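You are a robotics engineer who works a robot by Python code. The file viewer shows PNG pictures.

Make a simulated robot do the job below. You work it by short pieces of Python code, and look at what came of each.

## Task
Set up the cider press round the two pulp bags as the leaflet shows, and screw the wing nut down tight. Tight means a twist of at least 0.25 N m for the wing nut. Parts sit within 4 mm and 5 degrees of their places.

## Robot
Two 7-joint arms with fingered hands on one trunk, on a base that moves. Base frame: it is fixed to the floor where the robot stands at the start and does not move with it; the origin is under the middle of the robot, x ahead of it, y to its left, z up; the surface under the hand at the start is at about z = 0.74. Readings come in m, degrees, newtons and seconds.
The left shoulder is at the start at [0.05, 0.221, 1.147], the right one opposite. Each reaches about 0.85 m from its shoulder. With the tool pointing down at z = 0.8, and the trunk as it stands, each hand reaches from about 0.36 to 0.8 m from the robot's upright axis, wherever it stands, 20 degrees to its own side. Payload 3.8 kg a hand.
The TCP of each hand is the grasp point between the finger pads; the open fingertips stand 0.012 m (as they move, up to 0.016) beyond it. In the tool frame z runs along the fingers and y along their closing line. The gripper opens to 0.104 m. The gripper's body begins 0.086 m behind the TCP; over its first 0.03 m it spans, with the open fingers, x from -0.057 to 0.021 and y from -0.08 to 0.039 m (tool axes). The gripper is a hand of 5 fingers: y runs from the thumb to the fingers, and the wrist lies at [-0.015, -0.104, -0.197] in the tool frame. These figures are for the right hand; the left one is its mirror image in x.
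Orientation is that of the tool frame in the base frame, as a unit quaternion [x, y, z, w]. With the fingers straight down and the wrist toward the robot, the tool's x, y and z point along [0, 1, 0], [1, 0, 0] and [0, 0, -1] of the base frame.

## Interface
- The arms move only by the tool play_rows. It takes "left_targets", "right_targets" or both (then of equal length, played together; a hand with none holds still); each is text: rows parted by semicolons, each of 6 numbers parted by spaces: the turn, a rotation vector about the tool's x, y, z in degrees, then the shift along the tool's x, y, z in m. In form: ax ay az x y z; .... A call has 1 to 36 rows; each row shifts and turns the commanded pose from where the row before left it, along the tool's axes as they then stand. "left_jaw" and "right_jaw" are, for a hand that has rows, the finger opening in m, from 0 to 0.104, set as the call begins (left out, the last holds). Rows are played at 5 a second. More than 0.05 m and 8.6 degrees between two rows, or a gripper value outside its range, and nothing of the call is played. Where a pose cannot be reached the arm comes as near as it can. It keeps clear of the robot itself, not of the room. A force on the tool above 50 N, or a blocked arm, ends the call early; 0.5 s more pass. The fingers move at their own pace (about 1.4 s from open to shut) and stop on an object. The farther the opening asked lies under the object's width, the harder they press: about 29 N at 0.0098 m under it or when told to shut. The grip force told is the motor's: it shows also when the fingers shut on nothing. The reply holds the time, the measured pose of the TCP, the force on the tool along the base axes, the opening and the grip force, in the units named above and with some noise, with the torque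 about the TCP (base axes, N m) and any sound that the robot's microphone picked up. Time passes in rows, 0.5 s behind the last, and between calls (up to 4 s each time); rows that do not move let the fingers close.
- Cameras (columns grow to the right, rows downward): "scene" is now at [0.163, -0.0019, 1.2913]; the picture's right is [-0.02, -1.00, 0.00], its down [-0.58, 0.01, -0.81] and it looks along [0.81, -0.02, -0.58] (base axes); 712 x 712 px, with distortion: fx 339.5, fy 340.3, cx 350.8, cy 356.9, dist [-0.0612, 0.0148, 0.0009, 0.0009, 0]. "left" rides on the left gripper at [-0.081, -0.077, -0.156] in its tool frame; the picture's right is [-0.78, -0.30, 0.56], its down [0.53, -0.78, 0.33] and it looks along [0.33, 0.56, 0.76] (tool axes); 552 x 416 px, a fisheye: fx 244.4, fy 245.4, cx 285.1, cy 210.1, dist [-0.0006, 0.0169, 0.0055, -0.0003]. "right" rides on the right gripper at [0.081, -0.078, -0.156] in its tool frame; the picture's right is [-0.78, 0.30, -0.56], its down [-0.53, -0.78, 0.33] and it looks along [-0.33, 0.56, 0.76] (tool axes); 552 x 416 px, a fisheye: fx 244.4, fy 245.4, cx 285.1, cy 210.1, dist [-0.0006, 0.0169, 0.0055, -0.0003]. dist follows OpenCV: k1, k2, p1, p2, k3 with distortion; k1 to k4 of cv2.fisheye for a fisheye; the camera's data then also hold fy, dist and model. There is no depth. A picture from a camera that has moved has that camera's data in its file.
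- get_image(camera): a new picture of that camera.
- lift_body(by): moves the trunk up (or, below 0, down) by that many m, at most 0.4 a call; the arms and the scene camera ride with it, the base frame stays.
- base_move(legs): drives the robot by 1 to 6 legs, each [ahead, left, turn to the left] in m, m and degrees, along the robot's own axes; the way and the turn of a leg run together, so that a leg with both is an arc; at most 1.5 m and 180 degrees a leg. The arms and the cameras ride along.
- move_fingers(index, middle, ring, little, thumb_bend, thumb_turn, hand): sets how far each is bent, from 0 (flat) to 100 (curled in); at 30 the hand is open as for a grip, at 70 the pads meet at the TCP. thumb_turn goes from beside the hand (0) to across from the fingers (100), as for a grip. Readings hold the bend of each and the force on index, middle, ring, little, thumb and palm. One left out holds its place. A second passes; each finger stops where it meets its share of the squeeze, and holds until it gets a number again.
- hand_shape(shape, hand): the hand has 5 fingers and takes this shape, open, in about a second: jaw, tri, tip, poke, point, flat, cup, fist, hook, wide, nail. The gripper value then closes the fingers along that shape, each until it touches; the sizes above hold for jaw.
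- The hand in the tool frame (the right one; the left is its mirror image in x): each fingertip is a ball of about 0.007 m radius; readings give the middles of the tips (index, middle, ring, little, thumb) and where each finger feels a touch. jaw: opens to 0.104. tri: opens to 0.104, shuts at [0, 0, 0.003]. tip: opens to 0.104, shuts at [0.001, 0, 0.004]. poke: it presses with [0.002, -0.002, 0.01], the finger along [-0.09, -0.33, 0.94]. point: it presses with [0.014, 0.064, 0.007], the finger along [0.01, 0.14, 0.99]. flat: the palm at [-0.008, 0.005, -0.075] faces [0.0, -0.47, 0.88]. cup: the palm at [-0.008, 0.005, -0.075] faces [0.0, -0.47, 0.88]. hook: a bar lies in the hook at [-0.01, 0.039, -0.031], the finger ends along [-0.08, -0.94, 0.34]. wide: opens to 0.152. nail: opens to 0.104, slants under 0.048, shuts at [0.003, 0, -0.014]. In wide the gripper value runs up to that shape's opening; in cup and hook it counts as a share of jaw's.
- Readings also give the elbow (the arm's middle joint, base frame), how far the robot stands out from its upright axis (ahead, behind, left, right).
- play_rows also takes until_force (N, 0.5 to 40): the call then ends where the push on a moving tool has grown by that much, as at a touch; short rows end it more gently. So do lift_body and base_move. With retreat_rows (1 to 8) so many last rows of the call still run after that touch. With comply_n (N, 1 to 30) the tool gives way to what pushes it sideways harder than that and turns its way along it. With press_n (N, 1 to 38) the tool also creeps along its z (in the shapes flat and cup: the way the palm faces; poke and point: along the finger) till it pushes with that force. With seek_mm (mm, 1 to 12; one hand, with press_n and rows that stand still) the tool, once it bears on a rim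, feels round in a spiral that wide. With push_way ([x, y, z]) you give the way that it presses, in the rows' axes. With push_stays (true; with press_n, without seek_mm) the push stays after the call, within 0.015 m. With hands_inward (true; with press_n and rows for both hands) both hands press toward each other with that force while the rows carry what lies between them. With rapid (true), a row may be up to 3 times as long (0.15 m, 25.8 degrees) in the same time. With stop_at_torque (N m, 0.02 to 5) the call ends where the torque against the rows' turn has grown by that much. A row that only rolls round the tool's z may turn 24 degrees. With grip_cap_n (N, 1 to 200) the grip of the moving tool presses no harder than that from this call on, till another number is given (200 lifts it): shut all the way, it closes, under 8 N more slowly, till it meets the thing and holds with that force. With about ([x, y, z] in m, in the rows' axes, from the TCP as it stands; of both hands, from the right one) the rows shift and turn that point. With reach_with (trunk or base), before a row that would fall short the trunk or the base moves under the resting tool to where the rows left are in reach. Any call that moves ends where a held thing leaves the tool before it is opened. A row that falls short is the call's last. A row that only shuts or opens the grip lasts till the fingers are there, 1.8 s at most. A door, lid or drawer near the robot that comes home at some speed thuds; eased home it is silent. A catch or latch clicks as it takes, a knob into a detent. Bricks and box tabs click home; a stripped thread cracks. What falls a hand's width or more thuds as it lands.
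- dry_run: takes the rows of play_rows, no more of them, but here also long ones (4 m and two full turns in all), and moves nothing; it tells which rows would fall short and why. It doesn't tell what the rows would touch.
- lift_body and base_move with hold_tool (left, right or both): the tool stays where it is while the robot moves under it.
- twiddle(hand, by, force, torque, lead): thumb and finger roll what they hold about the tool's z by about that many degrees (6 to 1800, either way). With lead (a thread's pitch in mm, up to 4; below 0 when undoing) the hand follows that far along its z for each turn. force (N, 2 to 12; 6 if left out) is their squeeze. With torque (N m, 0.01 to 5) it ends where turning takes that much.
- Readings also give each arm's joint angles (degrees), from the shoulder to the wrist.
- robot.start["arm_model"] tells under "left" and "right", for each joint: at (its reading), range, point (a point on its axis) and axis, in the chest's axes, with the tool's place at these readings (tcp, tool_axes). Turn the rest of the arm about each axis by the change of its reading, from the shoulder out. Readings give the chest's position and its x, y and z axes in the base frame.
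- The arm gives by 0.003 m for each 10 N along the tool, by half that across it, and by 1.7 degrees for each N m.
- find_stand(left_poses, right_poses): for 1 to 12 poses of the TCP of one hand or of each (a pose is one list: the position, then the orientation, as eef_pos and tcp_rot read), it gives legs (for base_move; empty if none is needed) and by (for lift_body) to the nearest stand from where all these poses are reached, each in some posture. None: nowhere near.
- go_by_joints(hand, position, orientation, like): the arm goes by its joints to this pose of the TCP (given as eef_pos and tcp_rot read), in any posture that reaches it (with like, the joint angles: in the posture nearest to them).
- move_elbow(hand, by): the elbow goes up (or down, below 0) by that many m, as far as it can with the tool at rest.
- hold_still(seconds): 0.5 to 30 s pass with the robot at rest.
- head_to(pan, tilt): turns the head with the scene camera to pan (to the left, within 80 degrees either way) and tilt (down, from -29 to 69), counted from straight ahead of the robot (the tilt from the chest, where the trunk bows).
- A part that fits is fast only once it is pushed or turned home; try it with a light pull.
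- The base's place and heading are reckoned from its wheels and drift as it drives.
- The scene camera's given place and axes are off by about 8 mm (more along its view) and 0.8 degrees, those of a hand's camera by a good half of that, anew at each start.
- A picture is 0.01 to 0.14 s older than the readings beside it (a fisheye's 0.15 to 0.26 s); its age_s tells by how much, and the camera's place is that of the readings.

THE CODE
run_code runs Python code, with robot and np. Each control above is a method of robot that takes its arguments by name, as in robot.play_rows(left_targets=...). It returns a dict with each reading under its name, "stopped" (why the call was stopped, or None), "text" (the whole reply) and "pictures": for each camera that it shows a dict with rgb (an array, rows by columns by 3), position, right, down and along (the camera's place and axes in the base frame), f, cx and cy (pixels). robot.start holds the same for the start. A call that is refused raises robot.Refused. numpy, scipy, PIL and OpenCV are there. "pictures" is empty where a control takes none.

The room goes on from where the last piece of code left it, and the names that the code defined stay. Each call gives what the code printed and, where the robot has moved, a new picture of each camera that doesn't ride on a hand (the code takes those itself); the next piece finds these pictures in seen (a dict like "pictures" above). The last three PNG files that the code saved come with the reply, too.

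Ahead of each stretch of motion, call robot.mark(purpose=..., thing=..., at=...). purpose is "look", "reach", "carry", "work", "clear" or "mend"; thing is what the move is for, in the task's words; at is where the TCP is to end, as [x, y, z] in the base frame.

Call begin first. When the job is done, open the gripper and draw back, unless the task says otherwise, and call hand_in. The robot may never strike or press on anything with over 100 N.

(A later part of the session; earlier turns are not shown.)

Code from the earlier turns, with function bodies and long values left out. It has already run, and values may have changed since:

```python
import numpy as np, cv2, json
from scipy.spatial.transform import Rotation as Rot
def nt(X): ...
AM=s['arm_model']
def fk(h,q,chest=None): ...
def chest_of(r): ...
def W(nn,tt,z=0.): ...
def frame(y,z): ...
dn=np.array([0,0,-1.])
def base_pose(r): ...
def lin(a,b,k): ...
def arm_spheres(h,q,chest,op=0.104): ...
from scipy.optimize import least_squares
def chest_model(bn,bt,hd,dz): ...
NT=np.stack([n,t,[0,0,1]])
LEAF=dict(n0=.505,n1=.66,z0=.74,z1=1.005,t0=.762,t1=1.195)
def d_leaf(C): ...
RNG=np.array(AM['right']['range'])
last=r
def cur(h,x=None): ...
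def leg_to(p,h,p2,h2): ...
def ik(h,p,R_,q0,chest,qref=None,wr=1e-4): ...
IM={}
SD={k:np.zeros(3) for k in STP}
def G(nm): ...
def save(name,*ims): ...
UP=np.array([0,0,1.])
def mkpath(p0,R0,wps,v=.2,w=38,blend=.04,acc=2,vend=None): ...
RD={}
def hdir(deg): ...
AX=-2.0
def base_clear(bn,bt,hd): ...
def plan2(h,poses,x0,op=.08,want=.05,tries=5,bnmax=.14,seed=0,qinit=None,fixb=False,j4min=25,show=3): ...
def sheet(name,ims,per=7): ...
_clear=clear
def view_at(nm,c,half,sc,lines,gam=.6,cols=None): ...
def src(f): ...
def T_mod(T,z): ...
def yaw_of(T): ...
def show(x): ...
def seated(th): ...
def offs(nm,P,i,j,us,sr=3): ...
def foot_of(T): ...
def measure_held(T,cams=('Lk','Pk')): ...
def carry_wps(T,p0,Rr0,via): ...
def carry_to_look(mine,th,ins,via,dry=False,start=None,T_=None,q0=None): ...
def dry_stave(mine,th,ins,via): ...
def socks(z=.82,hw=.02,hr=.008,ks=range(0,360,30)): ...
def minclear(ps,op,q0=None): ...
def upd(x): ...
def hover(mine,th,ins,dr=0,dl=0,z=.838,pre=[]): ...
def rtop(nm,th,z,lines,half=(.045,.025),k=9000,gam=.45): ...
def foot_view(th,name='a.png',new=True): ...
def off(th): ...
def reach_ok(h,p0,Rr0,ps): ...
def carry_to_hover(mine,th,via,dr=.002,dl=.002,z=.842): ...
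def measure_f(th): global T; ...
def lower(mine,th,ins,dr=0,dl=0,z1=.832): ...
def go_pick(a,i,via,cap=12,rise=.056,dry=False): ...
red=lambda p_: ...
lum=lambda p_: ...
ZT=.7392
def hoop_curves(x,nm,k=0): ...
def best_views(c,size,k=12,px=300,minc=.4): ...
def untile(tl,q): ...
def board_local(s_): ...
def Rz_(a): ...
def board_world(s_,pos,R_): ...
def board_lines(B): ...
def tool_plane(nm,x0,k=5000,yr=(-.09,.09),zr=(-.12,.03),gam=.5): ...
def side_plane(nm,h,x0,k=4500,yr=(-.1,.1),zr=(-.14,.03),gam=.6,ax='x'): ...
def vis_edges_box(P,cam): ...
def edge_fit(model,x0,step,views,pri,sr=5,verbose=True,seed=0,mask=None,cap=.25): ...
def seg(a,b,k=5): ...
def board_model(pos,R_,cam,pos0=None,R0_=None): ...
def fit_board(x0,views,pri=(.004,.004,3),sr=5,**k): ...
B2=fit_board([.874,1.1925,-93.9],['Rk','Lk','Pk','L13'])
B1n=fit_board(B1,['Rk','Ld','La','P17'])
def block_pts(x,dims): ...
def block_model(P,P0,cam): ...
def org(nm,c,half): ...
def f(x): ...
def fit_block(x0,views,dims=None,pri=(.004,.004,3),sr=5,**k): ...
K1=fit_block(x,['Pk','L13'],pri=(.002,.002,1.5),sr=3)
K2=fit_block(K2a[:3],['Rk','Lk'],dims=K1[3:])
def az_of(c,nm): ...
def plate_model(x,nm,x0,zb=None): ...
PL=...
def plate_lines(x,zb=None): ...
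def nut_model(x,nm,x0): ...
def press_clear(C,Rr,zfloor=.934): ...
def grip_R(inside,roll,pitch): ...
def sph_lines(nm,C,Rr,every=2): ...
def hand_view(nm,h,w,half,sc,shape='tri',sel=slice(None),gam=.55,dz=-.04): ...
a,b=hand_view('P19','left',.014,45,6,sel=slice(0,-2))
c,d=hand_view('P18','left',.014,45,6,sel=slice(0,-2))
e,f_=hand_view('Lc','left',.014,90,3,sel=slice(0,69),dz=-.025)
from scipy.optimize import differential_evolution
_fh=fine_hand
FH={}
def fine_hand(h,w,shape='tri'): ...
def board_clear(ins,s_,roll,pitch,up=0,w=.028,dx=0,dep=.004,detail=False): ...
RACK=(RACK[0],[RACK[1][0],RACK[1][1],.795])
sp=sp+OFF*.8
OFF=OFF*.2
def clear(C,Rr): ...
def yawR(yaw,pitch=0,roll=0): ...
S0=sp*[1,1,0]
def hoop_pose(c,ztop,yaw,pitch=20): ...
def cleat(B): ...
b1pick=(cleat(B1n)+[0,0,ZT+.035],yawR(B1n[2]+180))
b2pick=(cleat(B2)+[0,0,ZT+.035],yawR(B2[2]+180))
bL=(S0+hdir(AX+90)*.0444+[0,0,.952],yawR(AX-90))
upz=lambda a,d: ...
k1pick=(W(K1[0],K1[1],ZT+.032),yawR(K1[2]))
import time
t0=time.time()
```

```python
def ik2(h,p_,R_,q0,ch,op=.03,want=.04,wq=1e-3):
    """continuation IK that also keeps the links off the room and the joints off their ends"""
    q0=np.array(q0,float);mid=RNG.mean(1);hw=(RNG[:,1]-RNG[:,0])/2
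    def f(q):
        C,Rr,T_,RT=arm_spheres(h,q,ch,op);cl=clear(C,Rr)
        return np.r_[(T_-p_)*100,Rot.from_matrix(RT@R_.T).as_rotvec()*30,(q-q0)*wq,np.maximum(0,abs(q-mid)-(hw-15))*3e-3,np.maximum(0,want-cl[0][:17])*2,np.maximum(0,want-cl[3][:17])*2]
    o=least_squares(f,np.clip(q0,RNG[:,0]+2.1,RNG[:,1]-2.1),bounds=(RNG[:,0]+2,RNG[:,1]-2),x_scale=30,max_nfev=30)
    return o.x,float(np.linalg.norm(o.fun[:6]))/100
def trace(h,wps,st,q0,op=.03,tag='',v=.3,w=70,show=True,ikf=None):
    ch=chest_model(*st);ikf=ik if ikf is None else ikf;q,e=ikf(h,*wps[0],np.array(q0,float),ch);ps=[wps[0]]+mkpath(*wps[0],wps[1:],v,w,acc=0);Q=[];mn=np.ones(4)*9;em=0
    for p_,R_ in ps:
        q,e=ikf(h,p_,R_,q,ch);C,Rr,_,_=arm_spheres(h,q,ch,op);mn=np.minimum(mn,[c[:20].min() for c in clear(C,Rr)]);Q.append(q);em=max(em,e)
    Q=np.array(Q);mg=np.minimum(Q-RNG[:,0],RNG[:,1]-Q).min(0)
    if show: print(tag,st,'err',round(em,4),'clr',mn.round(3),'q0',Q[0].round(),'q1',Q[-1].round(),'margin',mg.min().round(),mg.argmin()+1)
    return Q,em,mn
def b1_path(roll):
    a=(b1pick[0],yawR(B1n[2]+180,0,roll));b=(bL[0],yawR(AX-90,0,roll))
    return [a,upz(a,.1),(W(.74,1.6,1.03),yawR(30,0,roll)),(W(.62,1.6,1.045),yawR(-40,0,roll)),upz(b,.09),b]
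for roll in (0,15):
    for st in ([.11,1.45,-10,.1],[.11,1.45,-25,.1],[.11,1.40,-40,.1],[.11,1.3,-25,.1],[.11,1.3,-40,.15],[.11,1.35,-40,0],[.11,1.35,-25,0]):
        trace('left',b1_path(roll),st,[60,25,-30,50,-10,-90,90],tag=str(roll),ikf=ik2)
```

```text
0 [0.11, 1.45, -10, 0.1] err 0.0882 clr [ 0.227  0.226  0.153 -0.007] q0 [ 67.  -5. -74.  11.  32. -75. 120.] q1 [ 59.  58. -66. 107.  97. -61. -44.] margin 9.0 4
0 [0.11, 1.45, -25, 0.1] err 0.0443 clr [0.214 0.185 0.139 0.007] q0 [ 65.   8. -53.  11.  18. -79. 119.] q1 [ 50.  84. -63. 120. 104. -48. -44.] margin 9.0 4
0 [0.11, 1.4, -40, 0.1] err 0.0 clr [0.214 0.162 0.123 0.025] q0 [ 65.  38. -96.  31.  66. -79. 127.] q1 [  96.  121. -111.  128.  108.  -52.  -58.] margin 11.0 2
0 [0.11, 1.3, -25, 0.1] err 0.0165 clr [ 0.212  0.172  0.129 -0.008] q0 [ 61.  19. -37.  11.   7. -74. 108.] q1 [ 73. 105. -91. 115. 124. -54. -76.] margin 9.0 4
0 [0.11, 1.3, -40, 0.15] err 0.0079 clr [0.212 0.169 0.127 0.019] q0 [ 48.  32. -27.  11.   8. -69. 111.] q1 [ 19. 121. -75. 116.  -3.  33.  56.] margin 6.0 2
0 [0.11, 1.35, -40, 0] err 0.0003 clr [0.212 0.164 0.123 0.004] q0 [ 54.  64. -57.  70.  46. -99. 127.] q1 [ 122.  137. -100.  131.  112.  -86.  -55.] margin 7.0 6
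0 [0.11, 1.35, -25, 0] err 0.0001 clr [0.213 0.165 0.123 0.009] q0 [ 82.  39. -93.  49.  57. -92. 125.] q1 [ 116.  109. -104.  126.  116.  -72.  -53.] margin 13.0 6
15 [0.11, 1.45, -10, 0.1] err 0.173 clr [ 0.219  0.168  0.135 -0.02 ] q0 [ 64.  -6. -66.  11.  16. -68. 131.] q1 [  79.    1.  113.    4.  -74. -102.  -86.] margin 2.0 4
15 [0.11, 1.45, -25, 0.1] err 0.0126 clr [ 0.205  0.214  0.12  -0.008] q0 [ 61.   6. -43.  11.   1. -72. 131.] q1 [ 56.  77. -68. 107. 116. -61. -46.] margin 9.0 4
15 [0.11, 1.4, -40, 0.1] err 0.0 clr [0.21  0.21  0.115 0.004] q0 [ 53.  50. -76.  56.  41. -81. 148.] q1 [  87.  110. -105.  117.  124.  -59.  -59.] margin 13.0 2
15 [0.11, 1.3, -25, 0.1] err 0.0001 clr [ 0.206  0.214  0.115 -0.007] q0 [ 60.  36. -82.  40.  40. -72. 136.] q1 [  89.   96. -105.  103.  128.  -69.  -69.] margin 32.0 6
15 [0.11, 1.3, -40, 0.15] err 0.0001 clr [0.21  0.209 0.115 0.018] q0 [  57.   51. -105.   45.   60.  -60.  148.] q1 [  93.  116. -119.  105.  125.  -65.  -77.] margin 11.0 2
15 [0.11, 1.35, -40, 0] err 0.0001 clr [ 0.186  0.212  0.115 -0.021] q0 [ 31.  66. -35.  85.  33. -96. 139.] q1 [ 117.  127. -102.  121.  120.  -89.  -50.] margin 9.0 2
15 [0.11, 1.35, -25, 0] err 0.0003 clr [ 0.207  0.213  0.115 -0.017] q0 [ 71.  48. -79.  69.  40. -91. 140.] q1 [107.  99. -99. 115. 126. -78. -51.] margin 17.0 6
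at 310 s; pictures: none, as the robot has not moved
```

```python
print(LEAF,AM['right']['axis'],AM['right']['point'],AM['right']['at'])
def plan3(h,tasks,x0,bnmax=.11,tries=4,seed=0,qinit=None,show=2,want=.045,fixb=False,mg=10,dz0=.1):
    """tasks: list of (function of its grip numbers -> poses, low bounds, high bounds); each task has its own trunk height"""
    rng=np.random.default_rng(seed);res=[];lo=[-.2,.3,-85];hi=[bnmax,2.1,85];idx=[];lo1=RNG[:,0]+mg;lo1[3]=22;hi1=RNG[:,1]-mg
    for fn,a,b in tasks:
        K=len(fn(np.array(a,float)));idx.append((len(lo),len(a),K));lo+=[-.2]+list(a)+list(lo1)*K;hi+=[.22]+list(b)+list(hi1)*K
    lo=np.array(lo,float);hi=np.array(hi,float);N=len(lo)
    def parts(x):
        for (i,m,K),(fn,_,_) in zip(idx,tasks):
            ch=chest_model(*x[:3],x[i]);g=x[i+1:i+1+m]
            for k,(p_,R_) in enumerate(fn(g)): j=i+1+m+7*k;yield i,m,j,ch,p_,R_,x[j:j+7],g
    def f(x):
        o=[np.maximum(0,.04-base_clear(*x[:3]))*30,(x[:3]-x0)*np.array([.02,.02,.0002])*(1e3 if fixb else 1)]
        for i,m,j,ch,p_,R_,q,g in parts(x):
            C,Rr,T_,RT=arm_spheres(h,q,ch,.04);cl=clear(C,Rr)
            o+=[(T_-p_)*100,Rot.from_matrix(RT@R_.T).as_rotvec()*30,np.maximum(0,want-np.r_[cl[0][:20],cl[0][-2:]])*10,np.maximum(0,.05-cl[2][:17])*10,np.maximum(0,want-cl[3][:17])*10,(q-[40,25,0,80,0,-60,0])*.0003,[(x[i]-dz0)*.02,(g/(hi-lo)[i+1:i+1+m]).dot(g/(hi-lo)[i+1:i+1+m])*.03]]
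        return np.concatenate(o)
    sp_=np.zeros((6+sum(K for _,_,K in idx)*71,N),bool);sp_[:,:3]=True;r0=6
    for i,m,j,*_ in parts((lo+hi)/2): sp_[r0:r0+71,i:i+1+m]=True;sp_[r0:r0+71,j:j+7]=True;r0+=71
    for k in range(tries):
        xi=(lo+hi)/2;xi[:3]=np.array(x0)+(k>0)*rng.normal(0,1,3)*[0,.05,10]*(not fixb);c=0
        for i,m,K in idx:
            xi[i]=dz0
            for kk in range(K): j=i+1+m+7*kk;xi[j:j+7]=(np.array([50,30,0,60,0,-70,0]) if qinit is None else np.array(qinit[c]))+(k>0)*rng.normal(0,20,7);c+=1
        o=least_squares(f,np.clip(xi,lo+1e-3,hi-1e-3),bounds=(lo,hi),x_scale=(hi-lo)/6,max_nfev=60,jac_sparsity=sp_,tr_solver='lsmr');res.append((o.cost,o.x))
    res.sort(key=lambda a:a[0])
    for c,x in res[:show]:
        print(round(c,4),'base',x[:3].round(3))
        for i,m,j,ch,p_,R_,q,g in parts(x):
            C,Rr,T_,RT=arm_spheres(h,q,ch,.04);cl=clear(C,Rr);print('   dz',x[i].round(2),'g',g.round(3),'q',q.round(),'leaf',cl[0].min().round(3),'press',cl[3][:17].min().round(3),'err',round(float(np.linalg.norm(T_-p_)),4))
    return res
def t_board(B,side): 
    e=AX+90*side;return (lambda g:[(cleat(B)+[0,0,ZT+.035],yawR(B[2]+180,0,g[0])),(S0+hdir(e)*.0444+[0,0,.952],yawR(e+180,0,g[0]))],[-20],[20])
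t0=time.time()
res=plan3('right',[t_board(B1n,1)],[.11,1.2,50],tries=6,show=4);print(time.time()-t0)
```

```text
{'n0': np.float64(0.5277832634591632), 'n1': np.float64(0.6779503821875436), 'z0': 0.74, 'z1': 1.003, 't0': np.float64(0.7462152977070905), 't1': np.float64(1.1635654597388978)} [[0.0, -1.0, 0.0], [-0.7507, 0.0, -0.6606], [0.6224, -0.3353, -0.7073], [-0.109, -0.9319, 0.3459], [0.5547, 0.2317, 0.7991], [0.166, -0.9719, 0.1666], [0.7084, 0.0, -0.7058]] [[0.0397, -0.1521, 0.0002], [0.0397, -0.2211, 0.0002], [0.0942, -0.2505, -0.0617], [0.2443, -0.3149, -0.1881], [0.327, -0.2989, -0.1187], [0.4507, -0.2472, 0.0595], [0.4896, -0.2472, 0.0207]] [41.33, 19.59, -8.44, 107.32, 19.04, -99.85, 13.6]
0.0024 base [ 0.058  1.257 83.098]
   dz 0.11 g [14.281] q [  5.  57.   2.  38.  96. -36. -73.] leaf 0.137 press 0.045 err 0.0
   dz 0.11 g [14.281] q [  75.  -13.   89.   86. -108. -105.   94.] leaf 0.196 press 0.123 err 0.0
0.0024 base [ 0.068  1.227 84.978]
   dz 0.13 g [15.52] q [  9.  54.   0.  35.  93. -33. -72.] leaf 0.136 press 0.045 err 0.0
   dz 0.13 g [15.52] q [  76.  -10.   93.   80. -108. -105.   99.] leaf 0.196 press 0.122 err 0.0
0.0025 base [ 0.067  1.188 84.929]
   dz 0.11 g [15.376] q [ 18.  54.  -3.  32.  86. -35. -68.] leaf 0.127 press 0.045 err 0.0
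   dz 0.11 g [15.376] q [  84.   -8.   98.   72. -115. -105.  106.] leaf 0.196 press 0.119 err 0.0
0.003 base [ 0.034  1.419 80.735]
   dz 0.09 g [8.98] q [-22.  70.  -4.  36. 151. -43. -99.] leaf 0.194 press 0.044 err 0.0
   dz 0.09 g [8.98] q [  56.  -13.   77.  113.  -96. -105.   68.] leaf 0.196 press 0.122 err 0.0
9.863367319107056
at 310 s; pictures: none, as the robot has not moved
```

```python
def t_block(K,side,h,smin,smax,rmin,rmax,pmin=-15,pmax=15):
    """side +1: behind the spindle; s and roll towards +t"""
    return (lambda g:[(W(K[0],K[1],ZT+.036)+hdir(K[2]+90)*g[0],yawR(K[2],g[2],g[1])),(S0+hdir(AX)*.0295*side+hdir(AX+90)*g[0]+[0,0,.992],yawR(AX,g[2],g[1]))],[smin,rmin,pmin],[smax,rmax,pmax])
PC=W(*PL[:2])
t_plate=(lambda g:[(PC+[0,0,ZT+.02],yawR(g[0],g[1]))],[-40,-.1],[60,15])
print('R K2 back');res=plan3('right',[t_block(K2,1,'right',.018,.03,0,25)],[.11,1.1,60],tries=4,show=3,dz0=.15)
print('R K2 -t');res=plan3('right',[t_block(K2,1,'right',-.03,-.018,-25,0)],[.11,1.1,60],tries=3,show=2,dz0=.15)
print('L K2');res=plan3('left',[t_block(K2,1,'left',.018,.03,0,25)],[.11,1.1,-60],tries=4,show=3,dz0=.15)
print('R b2');res=plan3('right',[t_board(B2,-1)],[.11,1.15,60],tries=3,show=2)
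print('R plate');res=plan3('right',[t_plate],[.11,1.15,60],tries=2,show=2)
```

```text
R K2 back
0.0087 base [ 0.11   1.089 67.151]
   dz 0.22 g [  0.019   6.989 -14.996] q [ 15.  61. -59.  35.  76. -33.  56.] leaf 0.044 press 0.32 err 0.0
   dz 0.22 g [  0.019   6.989 -14.996] q [  39.    7.   -8.   64.  -13. -102.   68.] leaf 0.246 press 0.11 err 0.0
0.0148 base [ 0.092  1.093 78.768]
   dz 0.22 g [  0.021   7.427 -14.998] q [-13.  58. -16.  29.  72. -33.  43.] leaf 0.038 press 0.315 err 0.0001
   dz 0.22 g [  0.021   7.427 -14.998] q [  36.   43.  -32.   77.   29. -102.   90.] leaf 0.2 press 0.108 err 0.0
0.0171 base [ 0.087  1.081 77.653]
   dz 0.22 g [  0.021   6.074 -14.996] q [ -8.  57. -18.  27.  73. -34.  41.] leaf 0.036 press 0.319 err 0.0001
   dz 0.22 g [  0.021   6.074 -14.996] q [  33.    6.   15.   74.  -26. -101.   57.] leaf 0.261 press 0.111 err 0.0
R K2 -t
0.0278 base [ 0.084  1.067 70.508]
   dz 0.22 g [ -0.02   -0.007 -14.997] q [  2.  59. -36.  26.  90. -28.  32.] leaf 0.03 press 0.37 err 0.0004
   dz 0.22 g [ -0.02   -0.007 -14.997] q [  29.   12.    0.   79.  -10. -100.   65.] leaf 0.231 press 0.106 err 0.0
0.0427 base [ 0.086  1.056 65.881]
   dz 0.22 g [ -0.021  -0.002 -14.99 ] q [ 12.  53. -26.  22.  70. -33.  32.] leaf 0.027 press 0.371 err 0.0004
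   dz 0.22 g [ -0.021  -0.002 -14.99 ] q [ 40.  24. -29.  71.  15. -97.  82.] leaf 0.219 press 0.108 err 0.0001
L K2
0.4701 base [  0.033   0.942 -34.76 ]
   dz 0.1 g [ 0.021 11.697  6.766] q [ 52.  19.  54.  22.   2. -32. -30.] leaf -0.024 press 0.242 err 0.0001
   dz 0.1 g [ 0.021 11.697  6.766] q [ -2.  40.  92.  77.  46. -96. -40.] leaf 0.25 press 0.116 err 0.0001
0.4711 base [  0.005   0.924 -43.531]
   dz 0.09 g [0.02  8.663 5.083] q [ 46.  47. -40.  22.  81. -24.  -6.] leaf -0.024 press 0.243 err 0.0001
   dz 0.09 g [0.02  8.663 5.083] q [-11.  47. 107.  66.  41. -95. -47.] leaf 0.253 press 0.117 err 0.0001
0.4717 base [  0.019   0.989 -36.091]
   dz 0.09 g [ 0.021 20.361 11.991] q [ 57.  16.  78.  22.  -1. -30. -45.] leaf -0.023 press 0.221 err 0.0002
   dz 0.09 g [ 0.021 20.361 11.991] q [ -7.  35.  91.  83.  58. -93. -30.] leaf 0.245 press 0.107 err 0.0001
R b2
0.0026 base [ 0.11   1.095 70.877]
   dz 0.12 g [4.994] q [  12.   67.  -42.   30.  153.  -48. -102.] leaf 0.043 press 0.342 err 0.0002
   dz 0.12 g [4.994] q [  3.  27.   7. 117.  33. -81. -11.] leaf 0.136 press 0.13 err 0.0
0.0032 base [ 0.11   1.094 70.385]
   dz 0.12 g [4.649] q [  16.   66.  -45.   26.  153.  -50. -103.] leaf 0.041 press 0.335 err 0.0002
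   dz 0.12 g [4.649] q [  2.  39.   1. 116.  39. -74.  -2.] leaf 0.116 press 0.13 err 0.0001
R plate
0.0 base [ 0.11   1.283 47.672]
   dz 0.02 g [12.884  0.317] q [ 38.  25.  16.  59.   6. -59.  11.] leaf 0.045 press 0.097 err 0.0
0.0001 base [ 0.103  1.294 37.399]
   dz 0.03 g [14.301  4.725] q [ 50.  17.   7.  42.   2. -45.   8.] leaf 0.057 press 0.093 err 0.0
at 310 s; pictures: none, as the robot has not moved
```

```python
seen_=set()
for nm,x_ in RD.items():
    k=IM[nm][2]
    if k in seen_: continue
    seen_.add(k);p_,h_=base_pose(x_);print(k,nm,nt(p_)[:2].round(3),h_+44,x_['stands out'],x_['chest position'][2],x_.get('stopped'),SD[k].round(4))
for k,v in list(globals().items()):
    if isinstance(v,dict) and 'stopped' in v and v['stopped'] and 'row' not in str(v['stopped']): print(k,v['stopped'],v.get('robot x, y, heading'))
save('a.png',G('P0')['rgb'],G('P1')['rgb']);save('b.png',G('P10')['rgb'],G('P7')['rgb']);save('c.png',G('Lk')['rgb'],G('R14')['rgb'],G('L13')['rgb'])
```

```text
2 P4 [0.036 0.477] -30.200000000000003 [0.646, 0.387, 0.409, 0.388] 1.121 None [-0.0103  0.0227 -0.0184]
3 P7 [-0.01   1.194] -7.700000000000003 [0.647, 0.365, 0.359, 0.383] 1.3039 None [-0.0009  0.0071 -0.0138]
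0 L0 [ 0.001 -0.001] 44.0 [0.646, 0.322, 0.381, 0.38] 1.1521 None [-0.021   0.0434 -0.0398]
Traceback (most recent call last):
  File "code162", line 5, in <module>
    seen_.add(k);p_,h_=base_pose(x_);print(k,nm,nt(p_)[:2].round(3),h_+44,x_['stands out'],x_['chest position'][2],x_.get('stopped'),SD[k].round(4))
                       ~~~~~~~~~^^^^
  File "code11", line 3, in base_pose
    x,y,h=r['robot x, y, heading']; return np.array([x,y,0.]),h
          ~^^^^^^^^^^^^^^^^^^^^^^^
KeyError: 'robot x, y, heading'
at 310 s; pictures: none, as the robot has not moved
```

```python
seen_=set()
for nm,x_ in RD.items():
    k=IM[nm][2]
    if k in seen_ or 'robot x, y, heading' not in x_: continue
    seen_.add(k);p_,h_=base_pose(x_);print(k,nm,nt(p_)[:2].round(3),h_+44,x_['stands out'],x_['chest position'][2],x_.get('stopped'),SD[k].round(4))
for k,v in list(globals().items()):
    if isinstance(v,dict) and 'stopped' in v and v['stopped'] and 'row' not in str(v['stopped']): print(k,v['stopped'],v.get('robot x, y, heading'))
save('a.png',G('P0')['rgb'],G('P1')['rgb']);save('b.png',G('P10')['rgb'],G('P7')['rgb']);save('c.png',G('Lk')['rgb'],G('R14')['rgb'],G('L13')['rgb'])
```

```text
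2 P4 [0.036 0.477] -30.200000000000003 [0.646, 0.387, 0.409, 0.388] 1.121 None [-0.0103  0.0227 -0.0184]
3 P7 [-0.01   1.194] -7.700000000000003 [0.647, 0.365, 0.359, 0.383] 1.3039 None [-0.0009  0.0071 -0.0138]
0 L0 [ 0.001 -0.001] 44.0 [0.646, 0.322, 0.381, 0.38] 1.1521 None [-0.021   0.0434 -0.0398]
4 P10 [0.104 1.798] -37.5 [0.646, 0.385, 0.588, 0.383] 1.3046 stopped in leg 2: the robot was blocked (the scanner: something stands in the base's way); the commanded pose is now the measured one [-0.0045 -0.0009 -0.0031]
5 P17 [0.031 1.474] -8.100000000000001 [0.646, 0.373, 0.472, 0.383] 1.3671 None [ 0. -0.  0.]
at 310 s; pictures: a.png, b.png, c.png
```

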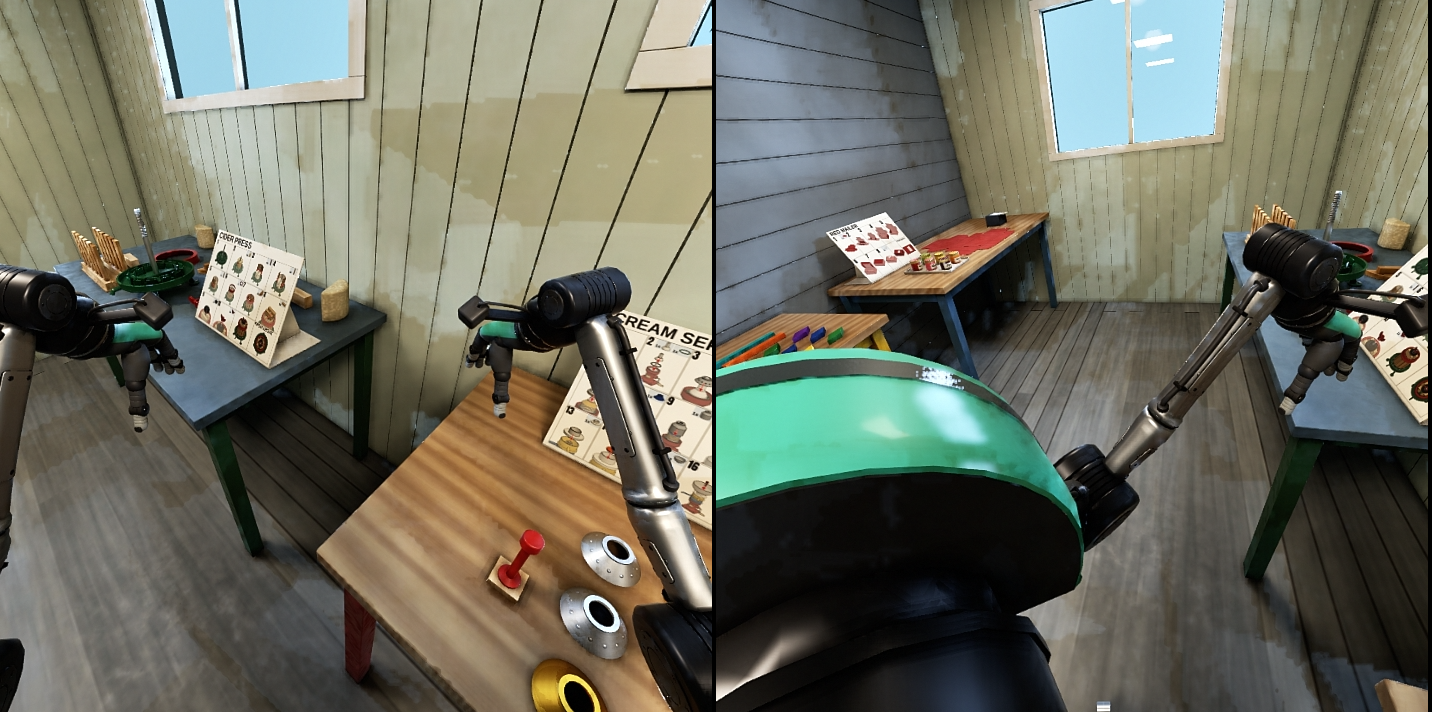

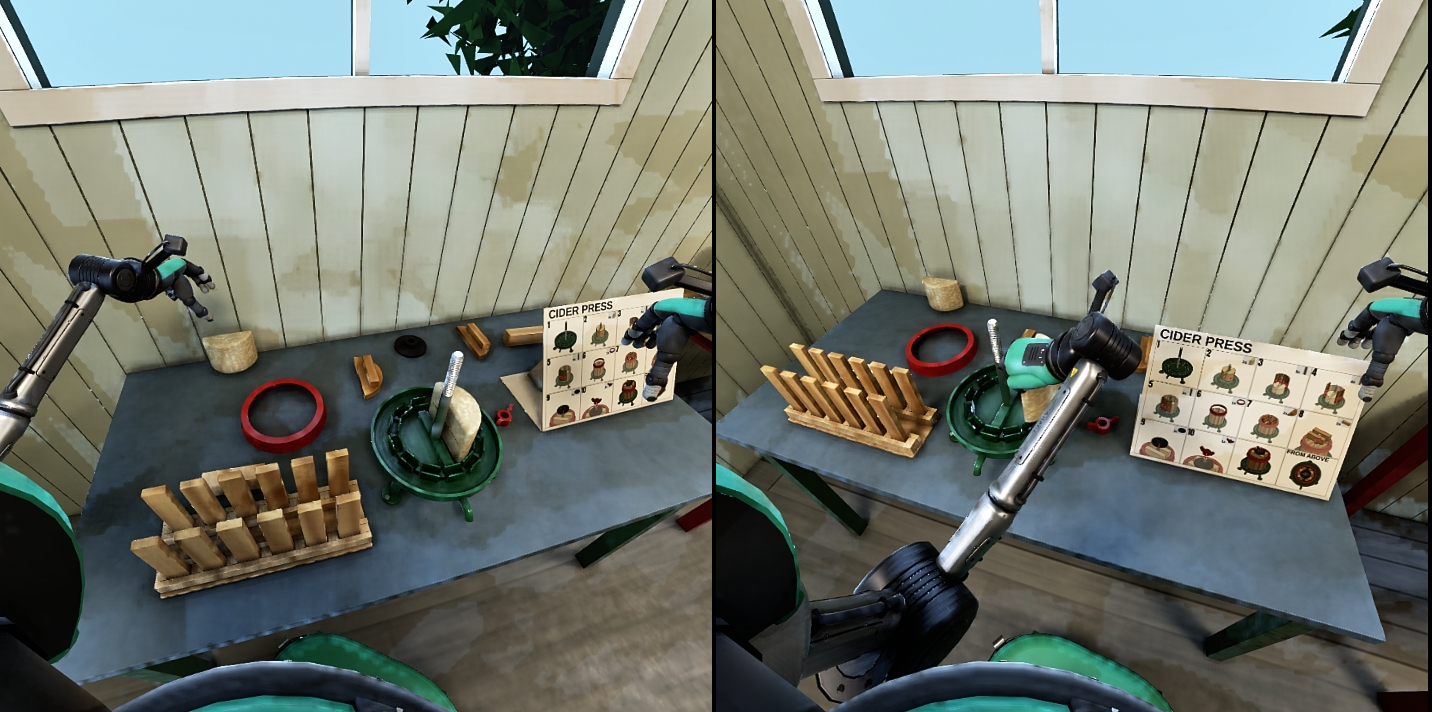

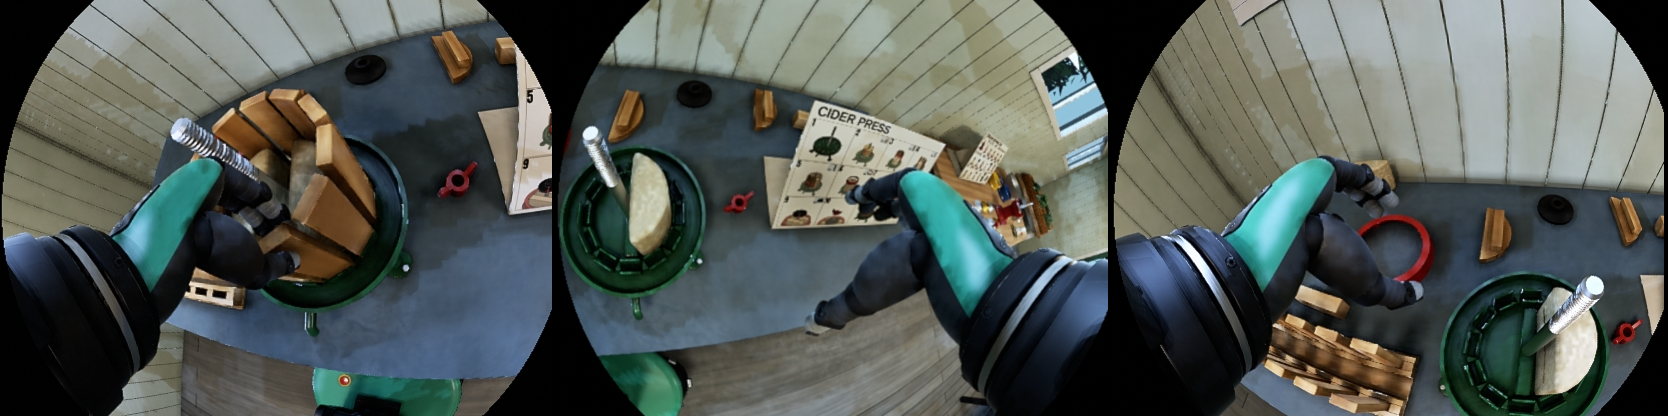

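```python
ims=[]
for nm in IM:
    if nm[0]=='P' or 'robot x, y, heading' not in RD.get(nm,{}): continue
    p_=G(nm);b=base_pose(RD[nm])[0]+[0,0,.6];d=b-p_['position'];c=d@p_['along']/np.linalg.norm(d)
    ims.append((-c,nm))
ims.sort();print([(nm,round(-c,2)) for c,nm in ims[:12]])
out=[]
for c,nm in ims[:9]:
    im=(255*(G(nm)['rgb']/255.)**.6).astype(np.uint8);cv2.putText(im,nm,(10,30),0,.8,(0,255,255),2);out.append(im)
sheet('a.png',out,3)
```

```text
[('Ld', np.float64(0.56)), ('L9', np.float64(0.54)), ('Lk', np.float64(0.51)), ('L25', np.float64(0.41)), ('L10', np.float64(0.38)), ('L23', np.float64(0.36)), ('L12', np.float64(0.35)), ('L11', np.float64(0.35)), ('L24', np.float64(0.33)), ('L5', np.float64(0.32)), ('L8', np.float64(0.3)), ('L7', np.float64(0.28))]
at 310 s; pictures: a.png
```

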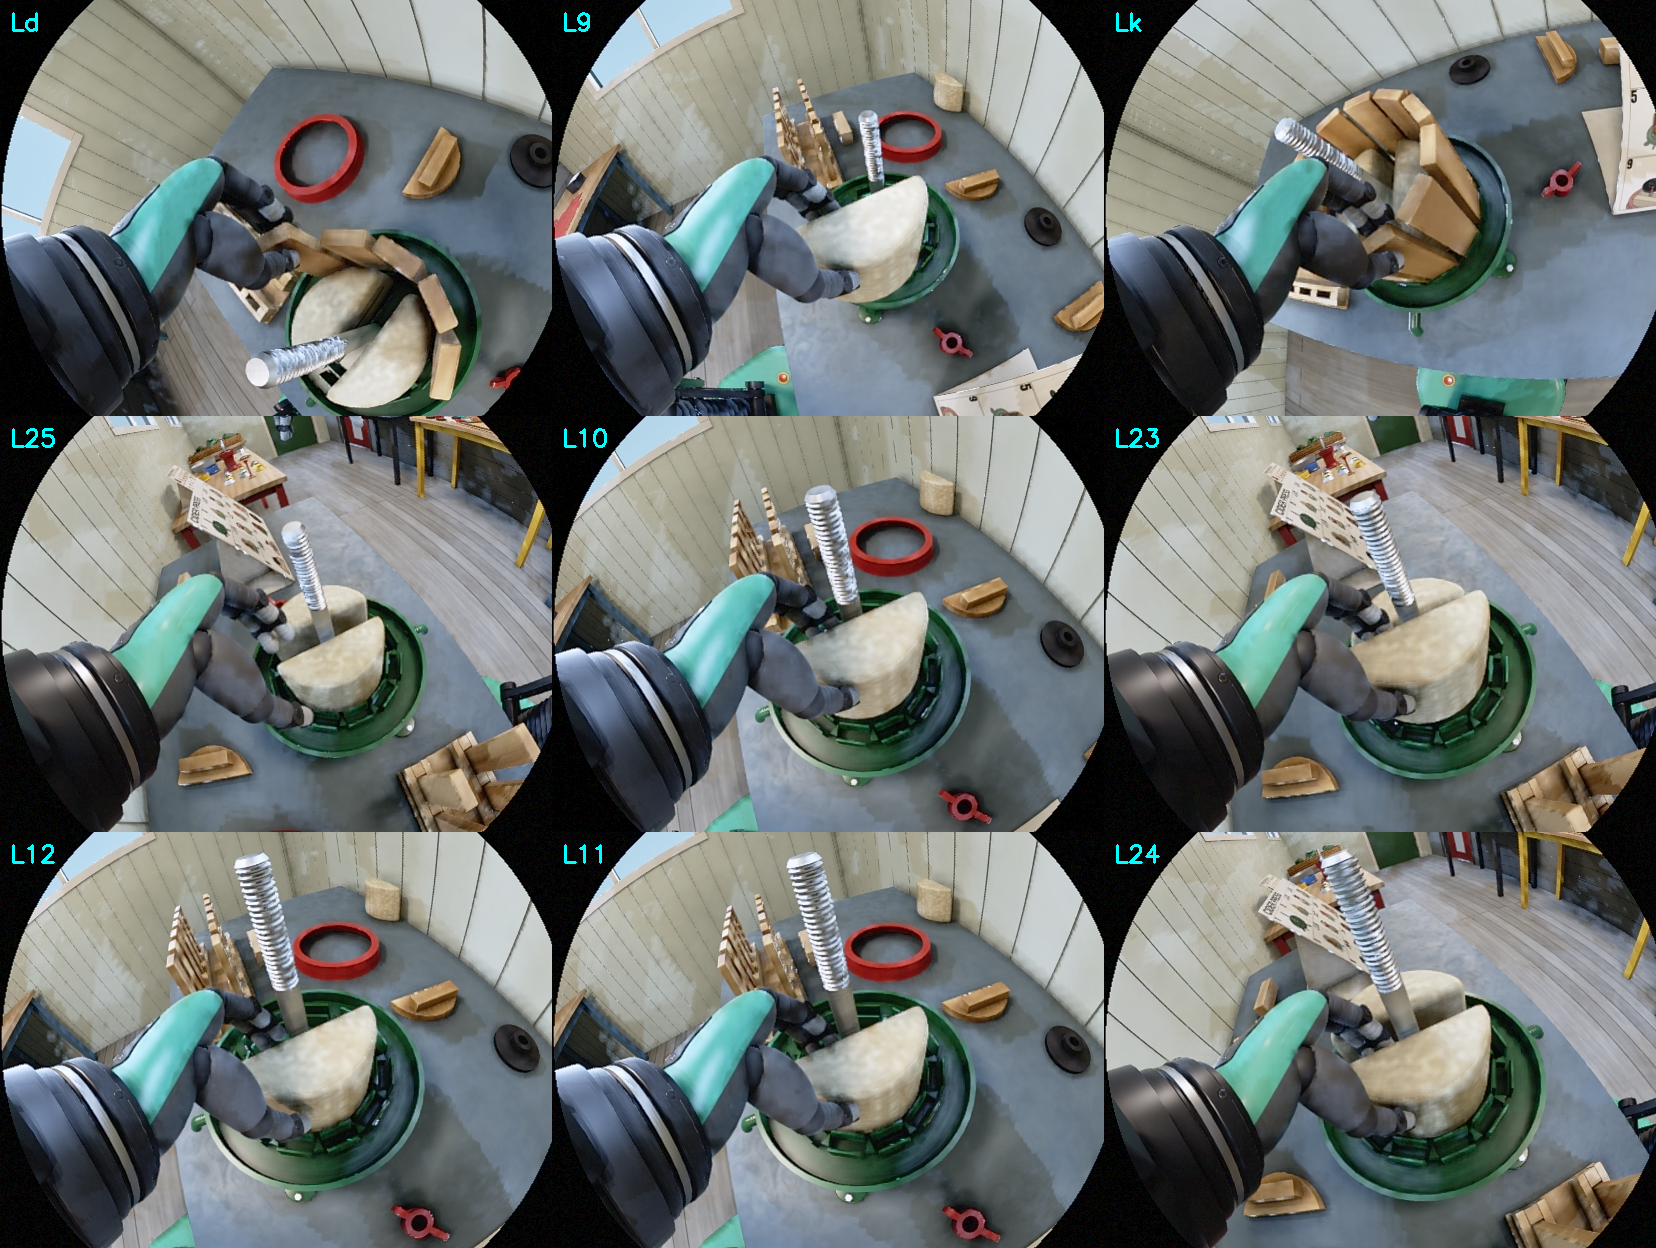

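```python
def board_opt(ins,up,rl=(-45,45),smax=.03,pm=30,w=.028):
    def dep_of(roll,pitch):
        R_=grip_R(ins,roll,pitch);tz=(np.array([[-.008,.0175,.004],[.009,.0175,.004],[0,-.0175,.003]])@R_.T)[:,2];return tz.max()+.0035,tz.max()-tz.min()
    def f(x):
        dep,spread=dep_of(x[1],x[2]);return -board_clear(ins,*x[:3],up,dx=x[3],dep=dep,w=w)+10*max(0,spread-.0105)
    o=differential_evolution(f,[(-smax,smax),rl,(-pm,pm),(-.0015,.0015)],seed=0,maxiter=60,popsize=12,tol=1e-3,polish=False);dep,spread=dep_of(*o.x[1:3])
    print(ins,up,'s,roll,pitch,dx',o.x.round(4),'dep',round(dep,4),round(-o.fun*1e3,1),end=' | ');board_clear(ins,*o.x[:3],up,dx=o.x[3],dep=dep,w=w,detail=True)
for up in (0,.008,.016):
    board_opt('thumb',up,(0,45));board_opt('thumb',up,(-45,0));board_opt('f',up,(10,45),.012);board_opt('f',up,(-45,-10),.012)
def t_boardT(B,side,s_=.018,roll=-10,pitch=15):
    e=AX+90*side;return (lambda g:[(cleat(B)+hdir(B[2]+90)*-s_+[0,0,ZT+.031],yawR(B[2],pitch,roll)),(S0+hdir(e)*.0444+hdir(e+90)*-s_+[0,0,.948],yawR(e,pitch,roll))],[0],[1e-3])
print('K2 lane');res=plan3('right',[t_block(K2,1,'right',.018,.035,20,50,-15,15)],[.09,1.45,45],bnmax=.09,tries=5,show=3,dz0=.05)
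print('b2 thumb lane');res=plan3('right',[t_boardT(B2,1)],[.09,1.4,45],bnmax=.09,tries=4,show=3,dz0=.05)
```

```text
thumb 0 s,roll,pitch,dx [  0.0191   8.0041 -17.3305  -0.0015] dep 0.006 -1.7 | ring -1.7 [ 0.008  0.03  -0.01 ] spindle -1.7 [-0.002 -0.03  -0.066]
thumb 0 s,roll,pitch,dx [  0.0009 -34.7686 -12.3728  -0.0015] dep 0.0085 -2.1 | ring -2.1 [-0.012  0.031 -0.039] spindle -2.1 [-0.    -0.025 -0.026]
f 0 s,roll,pitch,dx [-0.0042 10.0099 -2.5395  0.0007] dep 0.0017 -0.3 | ring -0.3 [-0.    -0.025 -0.026] spindle -0.3 [ 0.008  0.03  -0.017]
f 0 s,roll,pitch,dx [ -0.0098 -10.0325  -2.022    0.0005] dep 0.0017 -1.3 | ring -1.3 [-0.    -0.025 -0.026] spindle -1.3 [ 0.026  0.028 -0.076]
thumb 0.008 s,roll,pitch,dx [  0.0136  14.9827 -16.0557  -0.0015] dep 0.0065 -0.7 | ring -0.7 [ 0.008  0.03  -0.01 ] spindle -0.7 [-0.002 -0.03  -0.066]
thumb 0.008 s,roll,pitch,dx [ -0.0031 -17.393   -3.8681  -0.0015] dep 0.0035 -1.6 | ring -1.6 [-0.01   0.03  -0.017] spindle -1.6 [ 0.024 -0.021 -0.104]
f 0.008 s,roll,pitch,dx [-0.0036 10.0017 -3.8954  0.0015] dep 0.0021 0.9 | ring 0.9 [-0.    -0.025 -0.026] spindle 0.9 [ 0.008  0.03  -0.01 ]
f 0.008 s,roll,pitch,dx [ -0.012  -10.0418  -2.6712   0.0013] dep 0.0019 0.3 | ring 0.3 [ 0.    -0.024 -0.019] spindle 0.3 [ 0.008  0.03  -0.01 ]
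thumb 0.016 s,roll,pitch,dx [  0.009   21.7273 -15.0301  -0.0015] dep 0.0071 -0.0 | ring -0.0 [ 0.008  0.03  -0.01 ] spindle -0.0 [-0.001 -0.028 -0.041]
thumb 0.016 s,roll,pitch,dx [ -0.0033 -31.5936 -12.8099  -0.0015] dep 0.0082 -0.1 | ring -0.1 [-0.01   0.03  -0.017] spindle -0.1 [-0.    -0.025 -0.026]
f 0.016 s,roll,pitch,dx [-0.0022 10.0007 -6.655   0.0015] dep 0.003 2.2 | ring 2.2 [ 0.    -0.024 -0.019] spindle 2.2 [-0.012  0.031 -0.039]
f 0.016 s,roll,pitch,dx [ -0.012  -25.4428  -0.5975   0.0015] dep 0.0039 1.4 | ring 1.4 [ 0.    -0.024 -0.019] spindle 1.4 [ 0.008  0.03  -0.01 ]
K2 lane
0.4569 base [ 0.019  1.257 52.595]
   dz 0.13 g [ 0.018 20.     5.393] q [ 24.  50. -12.  23.  11. -32.  42.] leaf -0.025 press 0.253 err 0.0
   dz 0.13 g [ 0.018 20.     5.393] q [  32.   -2.   -5.   87.  -46. -103.   36.] leaf 0.261 press 0.115 err 0.0
0.4578 base [ 0.005  1.25  54.36 ]
   dz 0.12 g [ 0.02  20.01   5.574] q [ 26.  54. -24.  22.  21. -32.  44.] leaf -0.024 press 0.251 err 0.0001
   dz 0.12 g [ 0.02  20.01   5.574] q [  35.    3.   -5.   86.  -42. -105.   36.] leaf 0.26 press 0.111 err 0.0
0.4578 base [ 0.022  1.226 56.682]
   dz 0.15 g [ 0.02  20.     5.524] q [ 20.  45.  13.  23.  -9. -32.  40.] leaf -0.025 press 0.251 err 0.0
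   dz 0.15 g [ 0.02  20.     5.524] q [  33.    2.   -6.   82.  -42. -103.   42.] leaf 0.26 press 0.115 err 0.0
b2 thumb lane
0.0012 base [ 0.053  1.353 39.075]
   dz -0.04 g [0.] q [ 63.  23.  23.  36. -58. -93. 104.] leaf 0.084 press 0.045 err 0.0
   dz -0.04 g [0.] q [ 36.  32.   5. 113.  74. -93. -17.] leaf 0.095 press 0.048 err 0.0
0.0012 base [ 0.032  1.251 52.615]
   dz -0.04 g [0.] q [ 63.  33.  23.  28. -52. -96. 111.] leaf 0.063 press 0.075 err 0.0
   dz -0.04 g [0.] q [ 36.  26.  14. 108.  62. -95. -18.] leaf 0.098 press 0.045 err 0.0
0.0013 base [ 0.043  1.307 47.563]
   dz -0.05 g [0.] q [ 57.  30.  23.  41. -50. -98. 104.] leaf 0.069 press 0.062 err 0.0
   dz -0.05 g [0.] q [ 29.  59.   0. 113.  89. -70. -11.] leaf 0.092 press 0.078 err 0.0
at 310 s; pictures: none, as the robot has not moved
```

```python
def geo(h,p_,R_,st):
    ch=chest_model(*st);sy=1 if h=='left' else -1;S_=ch[0]+ch[1]@[.0397,.2211*sy,0];Wc=p_+R_@[.015*sy,-.104,-.197]
    D=np.linalg.norm(Wc-S_)
    if D>LU+LF-.012: return -(D-LU-LF+.012)-.1,D,None
    u=(Wc-S_)/D;a=(LU**2-LF**2+D*D)/(2*D);r_=np.sqrt(max(0,LU**2-a*a));e1=np.cross(u,UP);e1/=np.linalg.norm(e1);e2=np.cross(e1,u);best=(-9,None)
    for ph in np.radians(np.arange(-120,121,20)):
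        E=S_+a*u+r_*(np.cos(ph)*e2+np.sin(ph)*e1);C=np.array(lin(S_,E,6)+lin(E,Wc,10)[1:]+[Wc+R_@[0,.6,.8]*k for k in (.0,.0,.03,.06,.085)]);Rr=np.array([.055]*6+[.05,.04,.035,.032,.032,.032,.032,.032,.038]+[.05,.04,.04,.04,.04])
        cl=clear(C,Rr);m=min(cl[0].min(),cl[3].min(),cl[2].min())
        if m>best[0]: best=(m,np.degrees(ph))
    return best[0],D,best[1]
T_,RT,pts,axs=fk('right',last['right_joint angles']);LU=np.linalg.norm(pts[3]-pts[1]);LF=np.linalg.norm(pts[5]-pts[3]);print(LU,LF,RT.T@(pts[5]-T_))
def scan(h,pose,bn,hds,bts,dzs=(-.2,-.1,0,.1,.16,.22),k=3,tag=''):
    o=[(geo(h,*pose,[bn,bt,hd,dz]),bt,hd,dz) for bt in bts for hd in hds for dz in dzs if base_clear(bn,bt,hd).min()>.05];o.sort(key=lambda a:-a[0][0])
    print(tag,[(round(g[0],3),round(g[1],2),g[2],round(bt,2),hd,dz) for g,bt,hd,dz in o[:k]])
for roll,pitch,s_ in ((0,-15,.02),(0,-28,.02),(30,0,.03),(45,0,.035),(45,-15,.035),(60,0,.04),(60,-15,.04)):
    pose=(W(K2[0],K2[1],ZT+.033)+hdir(K2[2]+90)*s_,yawR(K2[2],pitch,roll))
    scan('right',pose,.08,(30,45,60,75,88),np.arange(1.1,1.7,.1),tag='R %d %d'%(roll,pitch))
for roll,pitch,s_ in ((0,-15,.02),(30,0,.03),(30,-15,.03)):
    pose=(W(K2[0],K2[1],ZT+.033)+hdir(K2[2]+90)*s_,yawR(K2[2],pitch,roll))
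    scan('left',pose,.08,(-30,-45,-60,-75,-88),np.arange(1.05,1.6,.1),tag='L %d %d'%(roll,pitch))
```

```text
0.293455804439287 0.3293781650482284 [-0.015  -0.1044 -0.1973]
R 0 -15 [(np.float64(0.049), np.float64(0.56), np.float64(0.0), np.float64(1.1), 75, 0.1), (np.float64(0.048), np.float64(0.56), np.float64(-20.0), np.float64(1.1), 88, 0.1), (np.float64(0.046), np.float64(0.59), np.float64(0.0), np.float64(1.1), 75, 0.16)]
R 0 -28 [(np.float64(0.068), np.float64(0.56), np.float64(0.0), np.float64(1.1), 75, 0), (np.float64(0.067), np.float64(0.6), np.float64(0.0), np.float64(1.1), 75, 0.1), (np.float64(0.065), np.float64(0.56), np.float64(0.0), np.float64(1.1), 60, 0)]
R 30 0 [(np.float64(0.018), np.float64(0.55), np.float64(-80.0), np.float64(1.4), 75, 0), (np.float64(0.018), np.float64(0.51), np.float64(-59.99999999999999), np.float64(1.4), 60, -0.1), (np.float64(0.017), np.float64(0.52), np.float64(-59.99999999999999), np.float64(1.3), 88, -0.1)]
R 45 0 [(np.float64(0.047), np.float64(0.54), np.float64(-59.99999999999999), np.float64(1.3), 88, 0), (np.float64(0.047), np.float64(0.54), np.float64(-59.99999999999999), np.float64(1.4), 60, 0), (np.float64(0.046), np.float64(0.52), np.float64(-59.99999999999999), np.float64(1.3), 75, 0)]
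R 45 -15 [(np.float64(0.064), np.float64(0.56), np.float64(-59.99999999999999), np.float64(1.3), 75, 0), (np.float64(0.063), np.float64(0.59), np.float64(-40.0), np.float64(1.4), 75, 0), (np.float64(0.06), np.float64(0.58), np.float64(-40.0), np.float64(1.3), 88, 0)]
R 60 0 [(np.float64(0.07), np.float64(0.53), np.float64(-40.0), np.float64(1.3), 75, 0), (np.float64(0.066), np.float64(0.56), np.float64(-20.0), np.float64(1.4), 75, 0), (np.float64(0.065), np.float64(0.53), np.float64(-40.0), np.float64(1.2), 88, 0)]
R 60 -15 [(np.float64(0.074), np.float64(0.59), np.float64(-20.0), np.float64(1.3), 88, 0), (np.float64(0.072), np.float64(0.58), np.float64(-40.0), np.float64(1.2), 88, 0), (np.float64(0.072), np.float64(0.59), np.float64(-20.0), np.float64(1.4), 60, 0)]
L 0 -15 [(np.float64(0.051), np.float64(0.57), np.float64(-20.0), np.float64(1.15), -88, 0.1), (np.float64(0.049), np.float64(0.58), np.float64(-20.0), np.float64(1.15), -75, 0.1), (np.float64(0.048), np.float64(0.53), np.float64(-20.0), np.float64(1.15), -75, 0)]
L 30 0 [(np.float64(0.031), np.float64(0.56), np.float64(-59.99999999999999), np.float64(1.45), -88, 0), (np.float64(0.031), np.float64(0.48), np.float64(-59.99999999999999), np.float64(1.35), -88, -0.1), (np.float64(0.031), np.float64(0.54), np.float64(-59.99999999999999), np.float64(1.35), -75, 0)]
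L 30 -15 [(np.float64(0.051), np.float64(0.58), np.float64(-59.99999999999999), np.float64(1.35), -75, 0), (np.float64(0.049), np.float64(0.54), np.float64(-40.0), np.float64(1.35), -75, -0.1), (np.float64(0.048), np.float64(0.57), np.float64(-59.99999999999999), np.float64(1.35), -88, 0)]
at 310 s; pictures: none, as the robot has not moved
```

```python
def sols(h,pose,st,N=14,seed=0,op=.04):
    """arm postures for a pose, best first: (score, q, leaf, press, joint margin)"""
    rng=np.random.default_rng(seed);ch=chest_model(*st);out=[];mid=RNG.mean(1);hw=(RNG[:,1]-RNG[:,0])/2
    def f(q):
        C,Rr,T_,RT=arm_spheres(h,q,ch,op);cl=clear(C,Rr)
        return np.r_[(T_-pose[0])*100,Rot.from_matrix(RT@pose[1].T).as_rotvec()*30,np.maximum(0,abs(q-mid)-(hw-30))*2e-3,np.maximum(0,.07-cl[0][:17])*1.5,np.maximum(0,.07-cl[3][:17])*1.5]
    for k in range(N):
        q0=np.clip(np.array([40,45,0,55,0,-60,0])+rng.normal(0,1,7)*[40,25,60,15,70,20,60],RNG[:,0]+5,RNG[:,1]-5)
        o=least_squares(f,q0,bounds=(RNG[:,0]+2,RNG[:,1]-2),x_scale=30,max_nfev=40)
        if np.linalg.norm(o.fun[:6])<.15:
            C,Rr,_,_=arm_spheres(h,o.x,ch,op);cl=clear(C,Rr);out.append((o.cost,o.x,cl[0].min(),cl[3][:17].min(),(hw-abs(o.x-mid)).min()))
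    out.sort(key=lambda a:a[0]);return out
def best(h,pose,st3,dzs,tag,N=6):
    o=[(a,dz) for dz in dzs for a in sols(h,pose,list(st3)+[dz],N)[:1]];o.sort(key=lambda a:a[0][0])
    for a,dz in o[:2]: print('  ',tag,'dz',dz,a[1].round(),'leaf %.3f press %.3f margin %.0f'%a[2:])
    if not o: print('  ',tag,'none')
k2pose=lambda pitch,roll,s_:(W(K2[0],K2[1],ZT+.034)+hdir(K2[2]+90)*s_,yawR(K2[2],pitch,roll))
t0=time.time()
for st in ((.09,1.15,84),):
    print(st)
    for roll in (0,15):
        best('right',(b1pick[0],yawR(B1n[2]+180,0,roll)),st,(-.05,.05,.12),'b1 pick %d'%roll);best('right',(bL[0],yawR(AX-90,0,roll)),st,(.05,.12,.2),'bL %d'%roll)
        best('right',(b2pick[0],yawR(B2[2]+180,0,roll)),st,(.0,.1,.16),'b2 pick %d'%roll)
    best('right',k2pose(-15,5,.025),st,(.05,.12,.2),'K2');best('right',(PC+[0,0,ZT+.02],yawR(25,0)),st,(.0,.1),'plate')
print(time.time()-t0)
```

```text
(0.09, 1.15, 84)
   b1 pick 0 dz 0.05 [ 33.  57.  -7.  29.  88. -53. -61.] leaf 0.088 press 0.070 margin 27
   b1 pick 0 dz -0.05 [ 78.  89. -90.  58. 133. -42. -52.] leaf 0.043 press 0.102 margin 31
   bL 0 dz 0.2 [  84.   47. -120.   59.  -71.   95.    4.] leaf 0.196 press 0.117 margin 20
   bL 0 dz 0.12 [  94.   56. -114.   71.  -75.  105.   10.] leaf 0.196 press 0.101 margin 10
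   b2 pick 0 dz 0.0 [  18.   93. -119.   39.   60.   72.   56.] leaf 0.043 press 0.211 margin 28
   b1 pick 15 dz 0.05 [ 39.  78. -65.  56. 114. -21. -45.] leaf 0.088 press 0.057 margin 50
   b1 pick 15 dz -0.05 [ 10. 101. -35.  75. 124. -20. -40.] leaf 0.079 press 0.055 margin 40
   bL 15 dz 0.2 [  80.   46. -117.   47.  -62.   99.  -13.] leaf 0.196 press 0.113 margin 16
   bL 15 dz 0.12 [  98.   -2.  124.   62. -136.  -96.  123.] leaf 0.196 press 0.123 margin 19
   b2 pick 15 dz 0.1 [-25.  85. -68.  45.  65.  51.  33.] leaf 0.050 press 0.279 margin 41
   b2 pick 15 dz 0.0 [  13.  105. -107.   64.   68.   55.   30.] leaf 0.049 press 0.234 margin 40
   K2 dz 0.05 [  52.  112. -129.   71.  138.  -14.   25.] leaf 0.050 press 0.294 margin 18
   K2 dz 0.2 [-35.  63. -23.  32. 116. -22.  27.] leaf 0.042 press 0.319 margin 30
   plate dz 0.0 [-16. 102. -41.  64. 118.  -8.  31.] leaf 0.074 press 0.145 margin 45
   plate dz 0.1 [ 31.  36.  79.  35.  -7. -42. -24.] leaf 0.070 press 0.085 margin 33
28.782907009124756
at 310 s; pictures: none, as the robot has not moved
```

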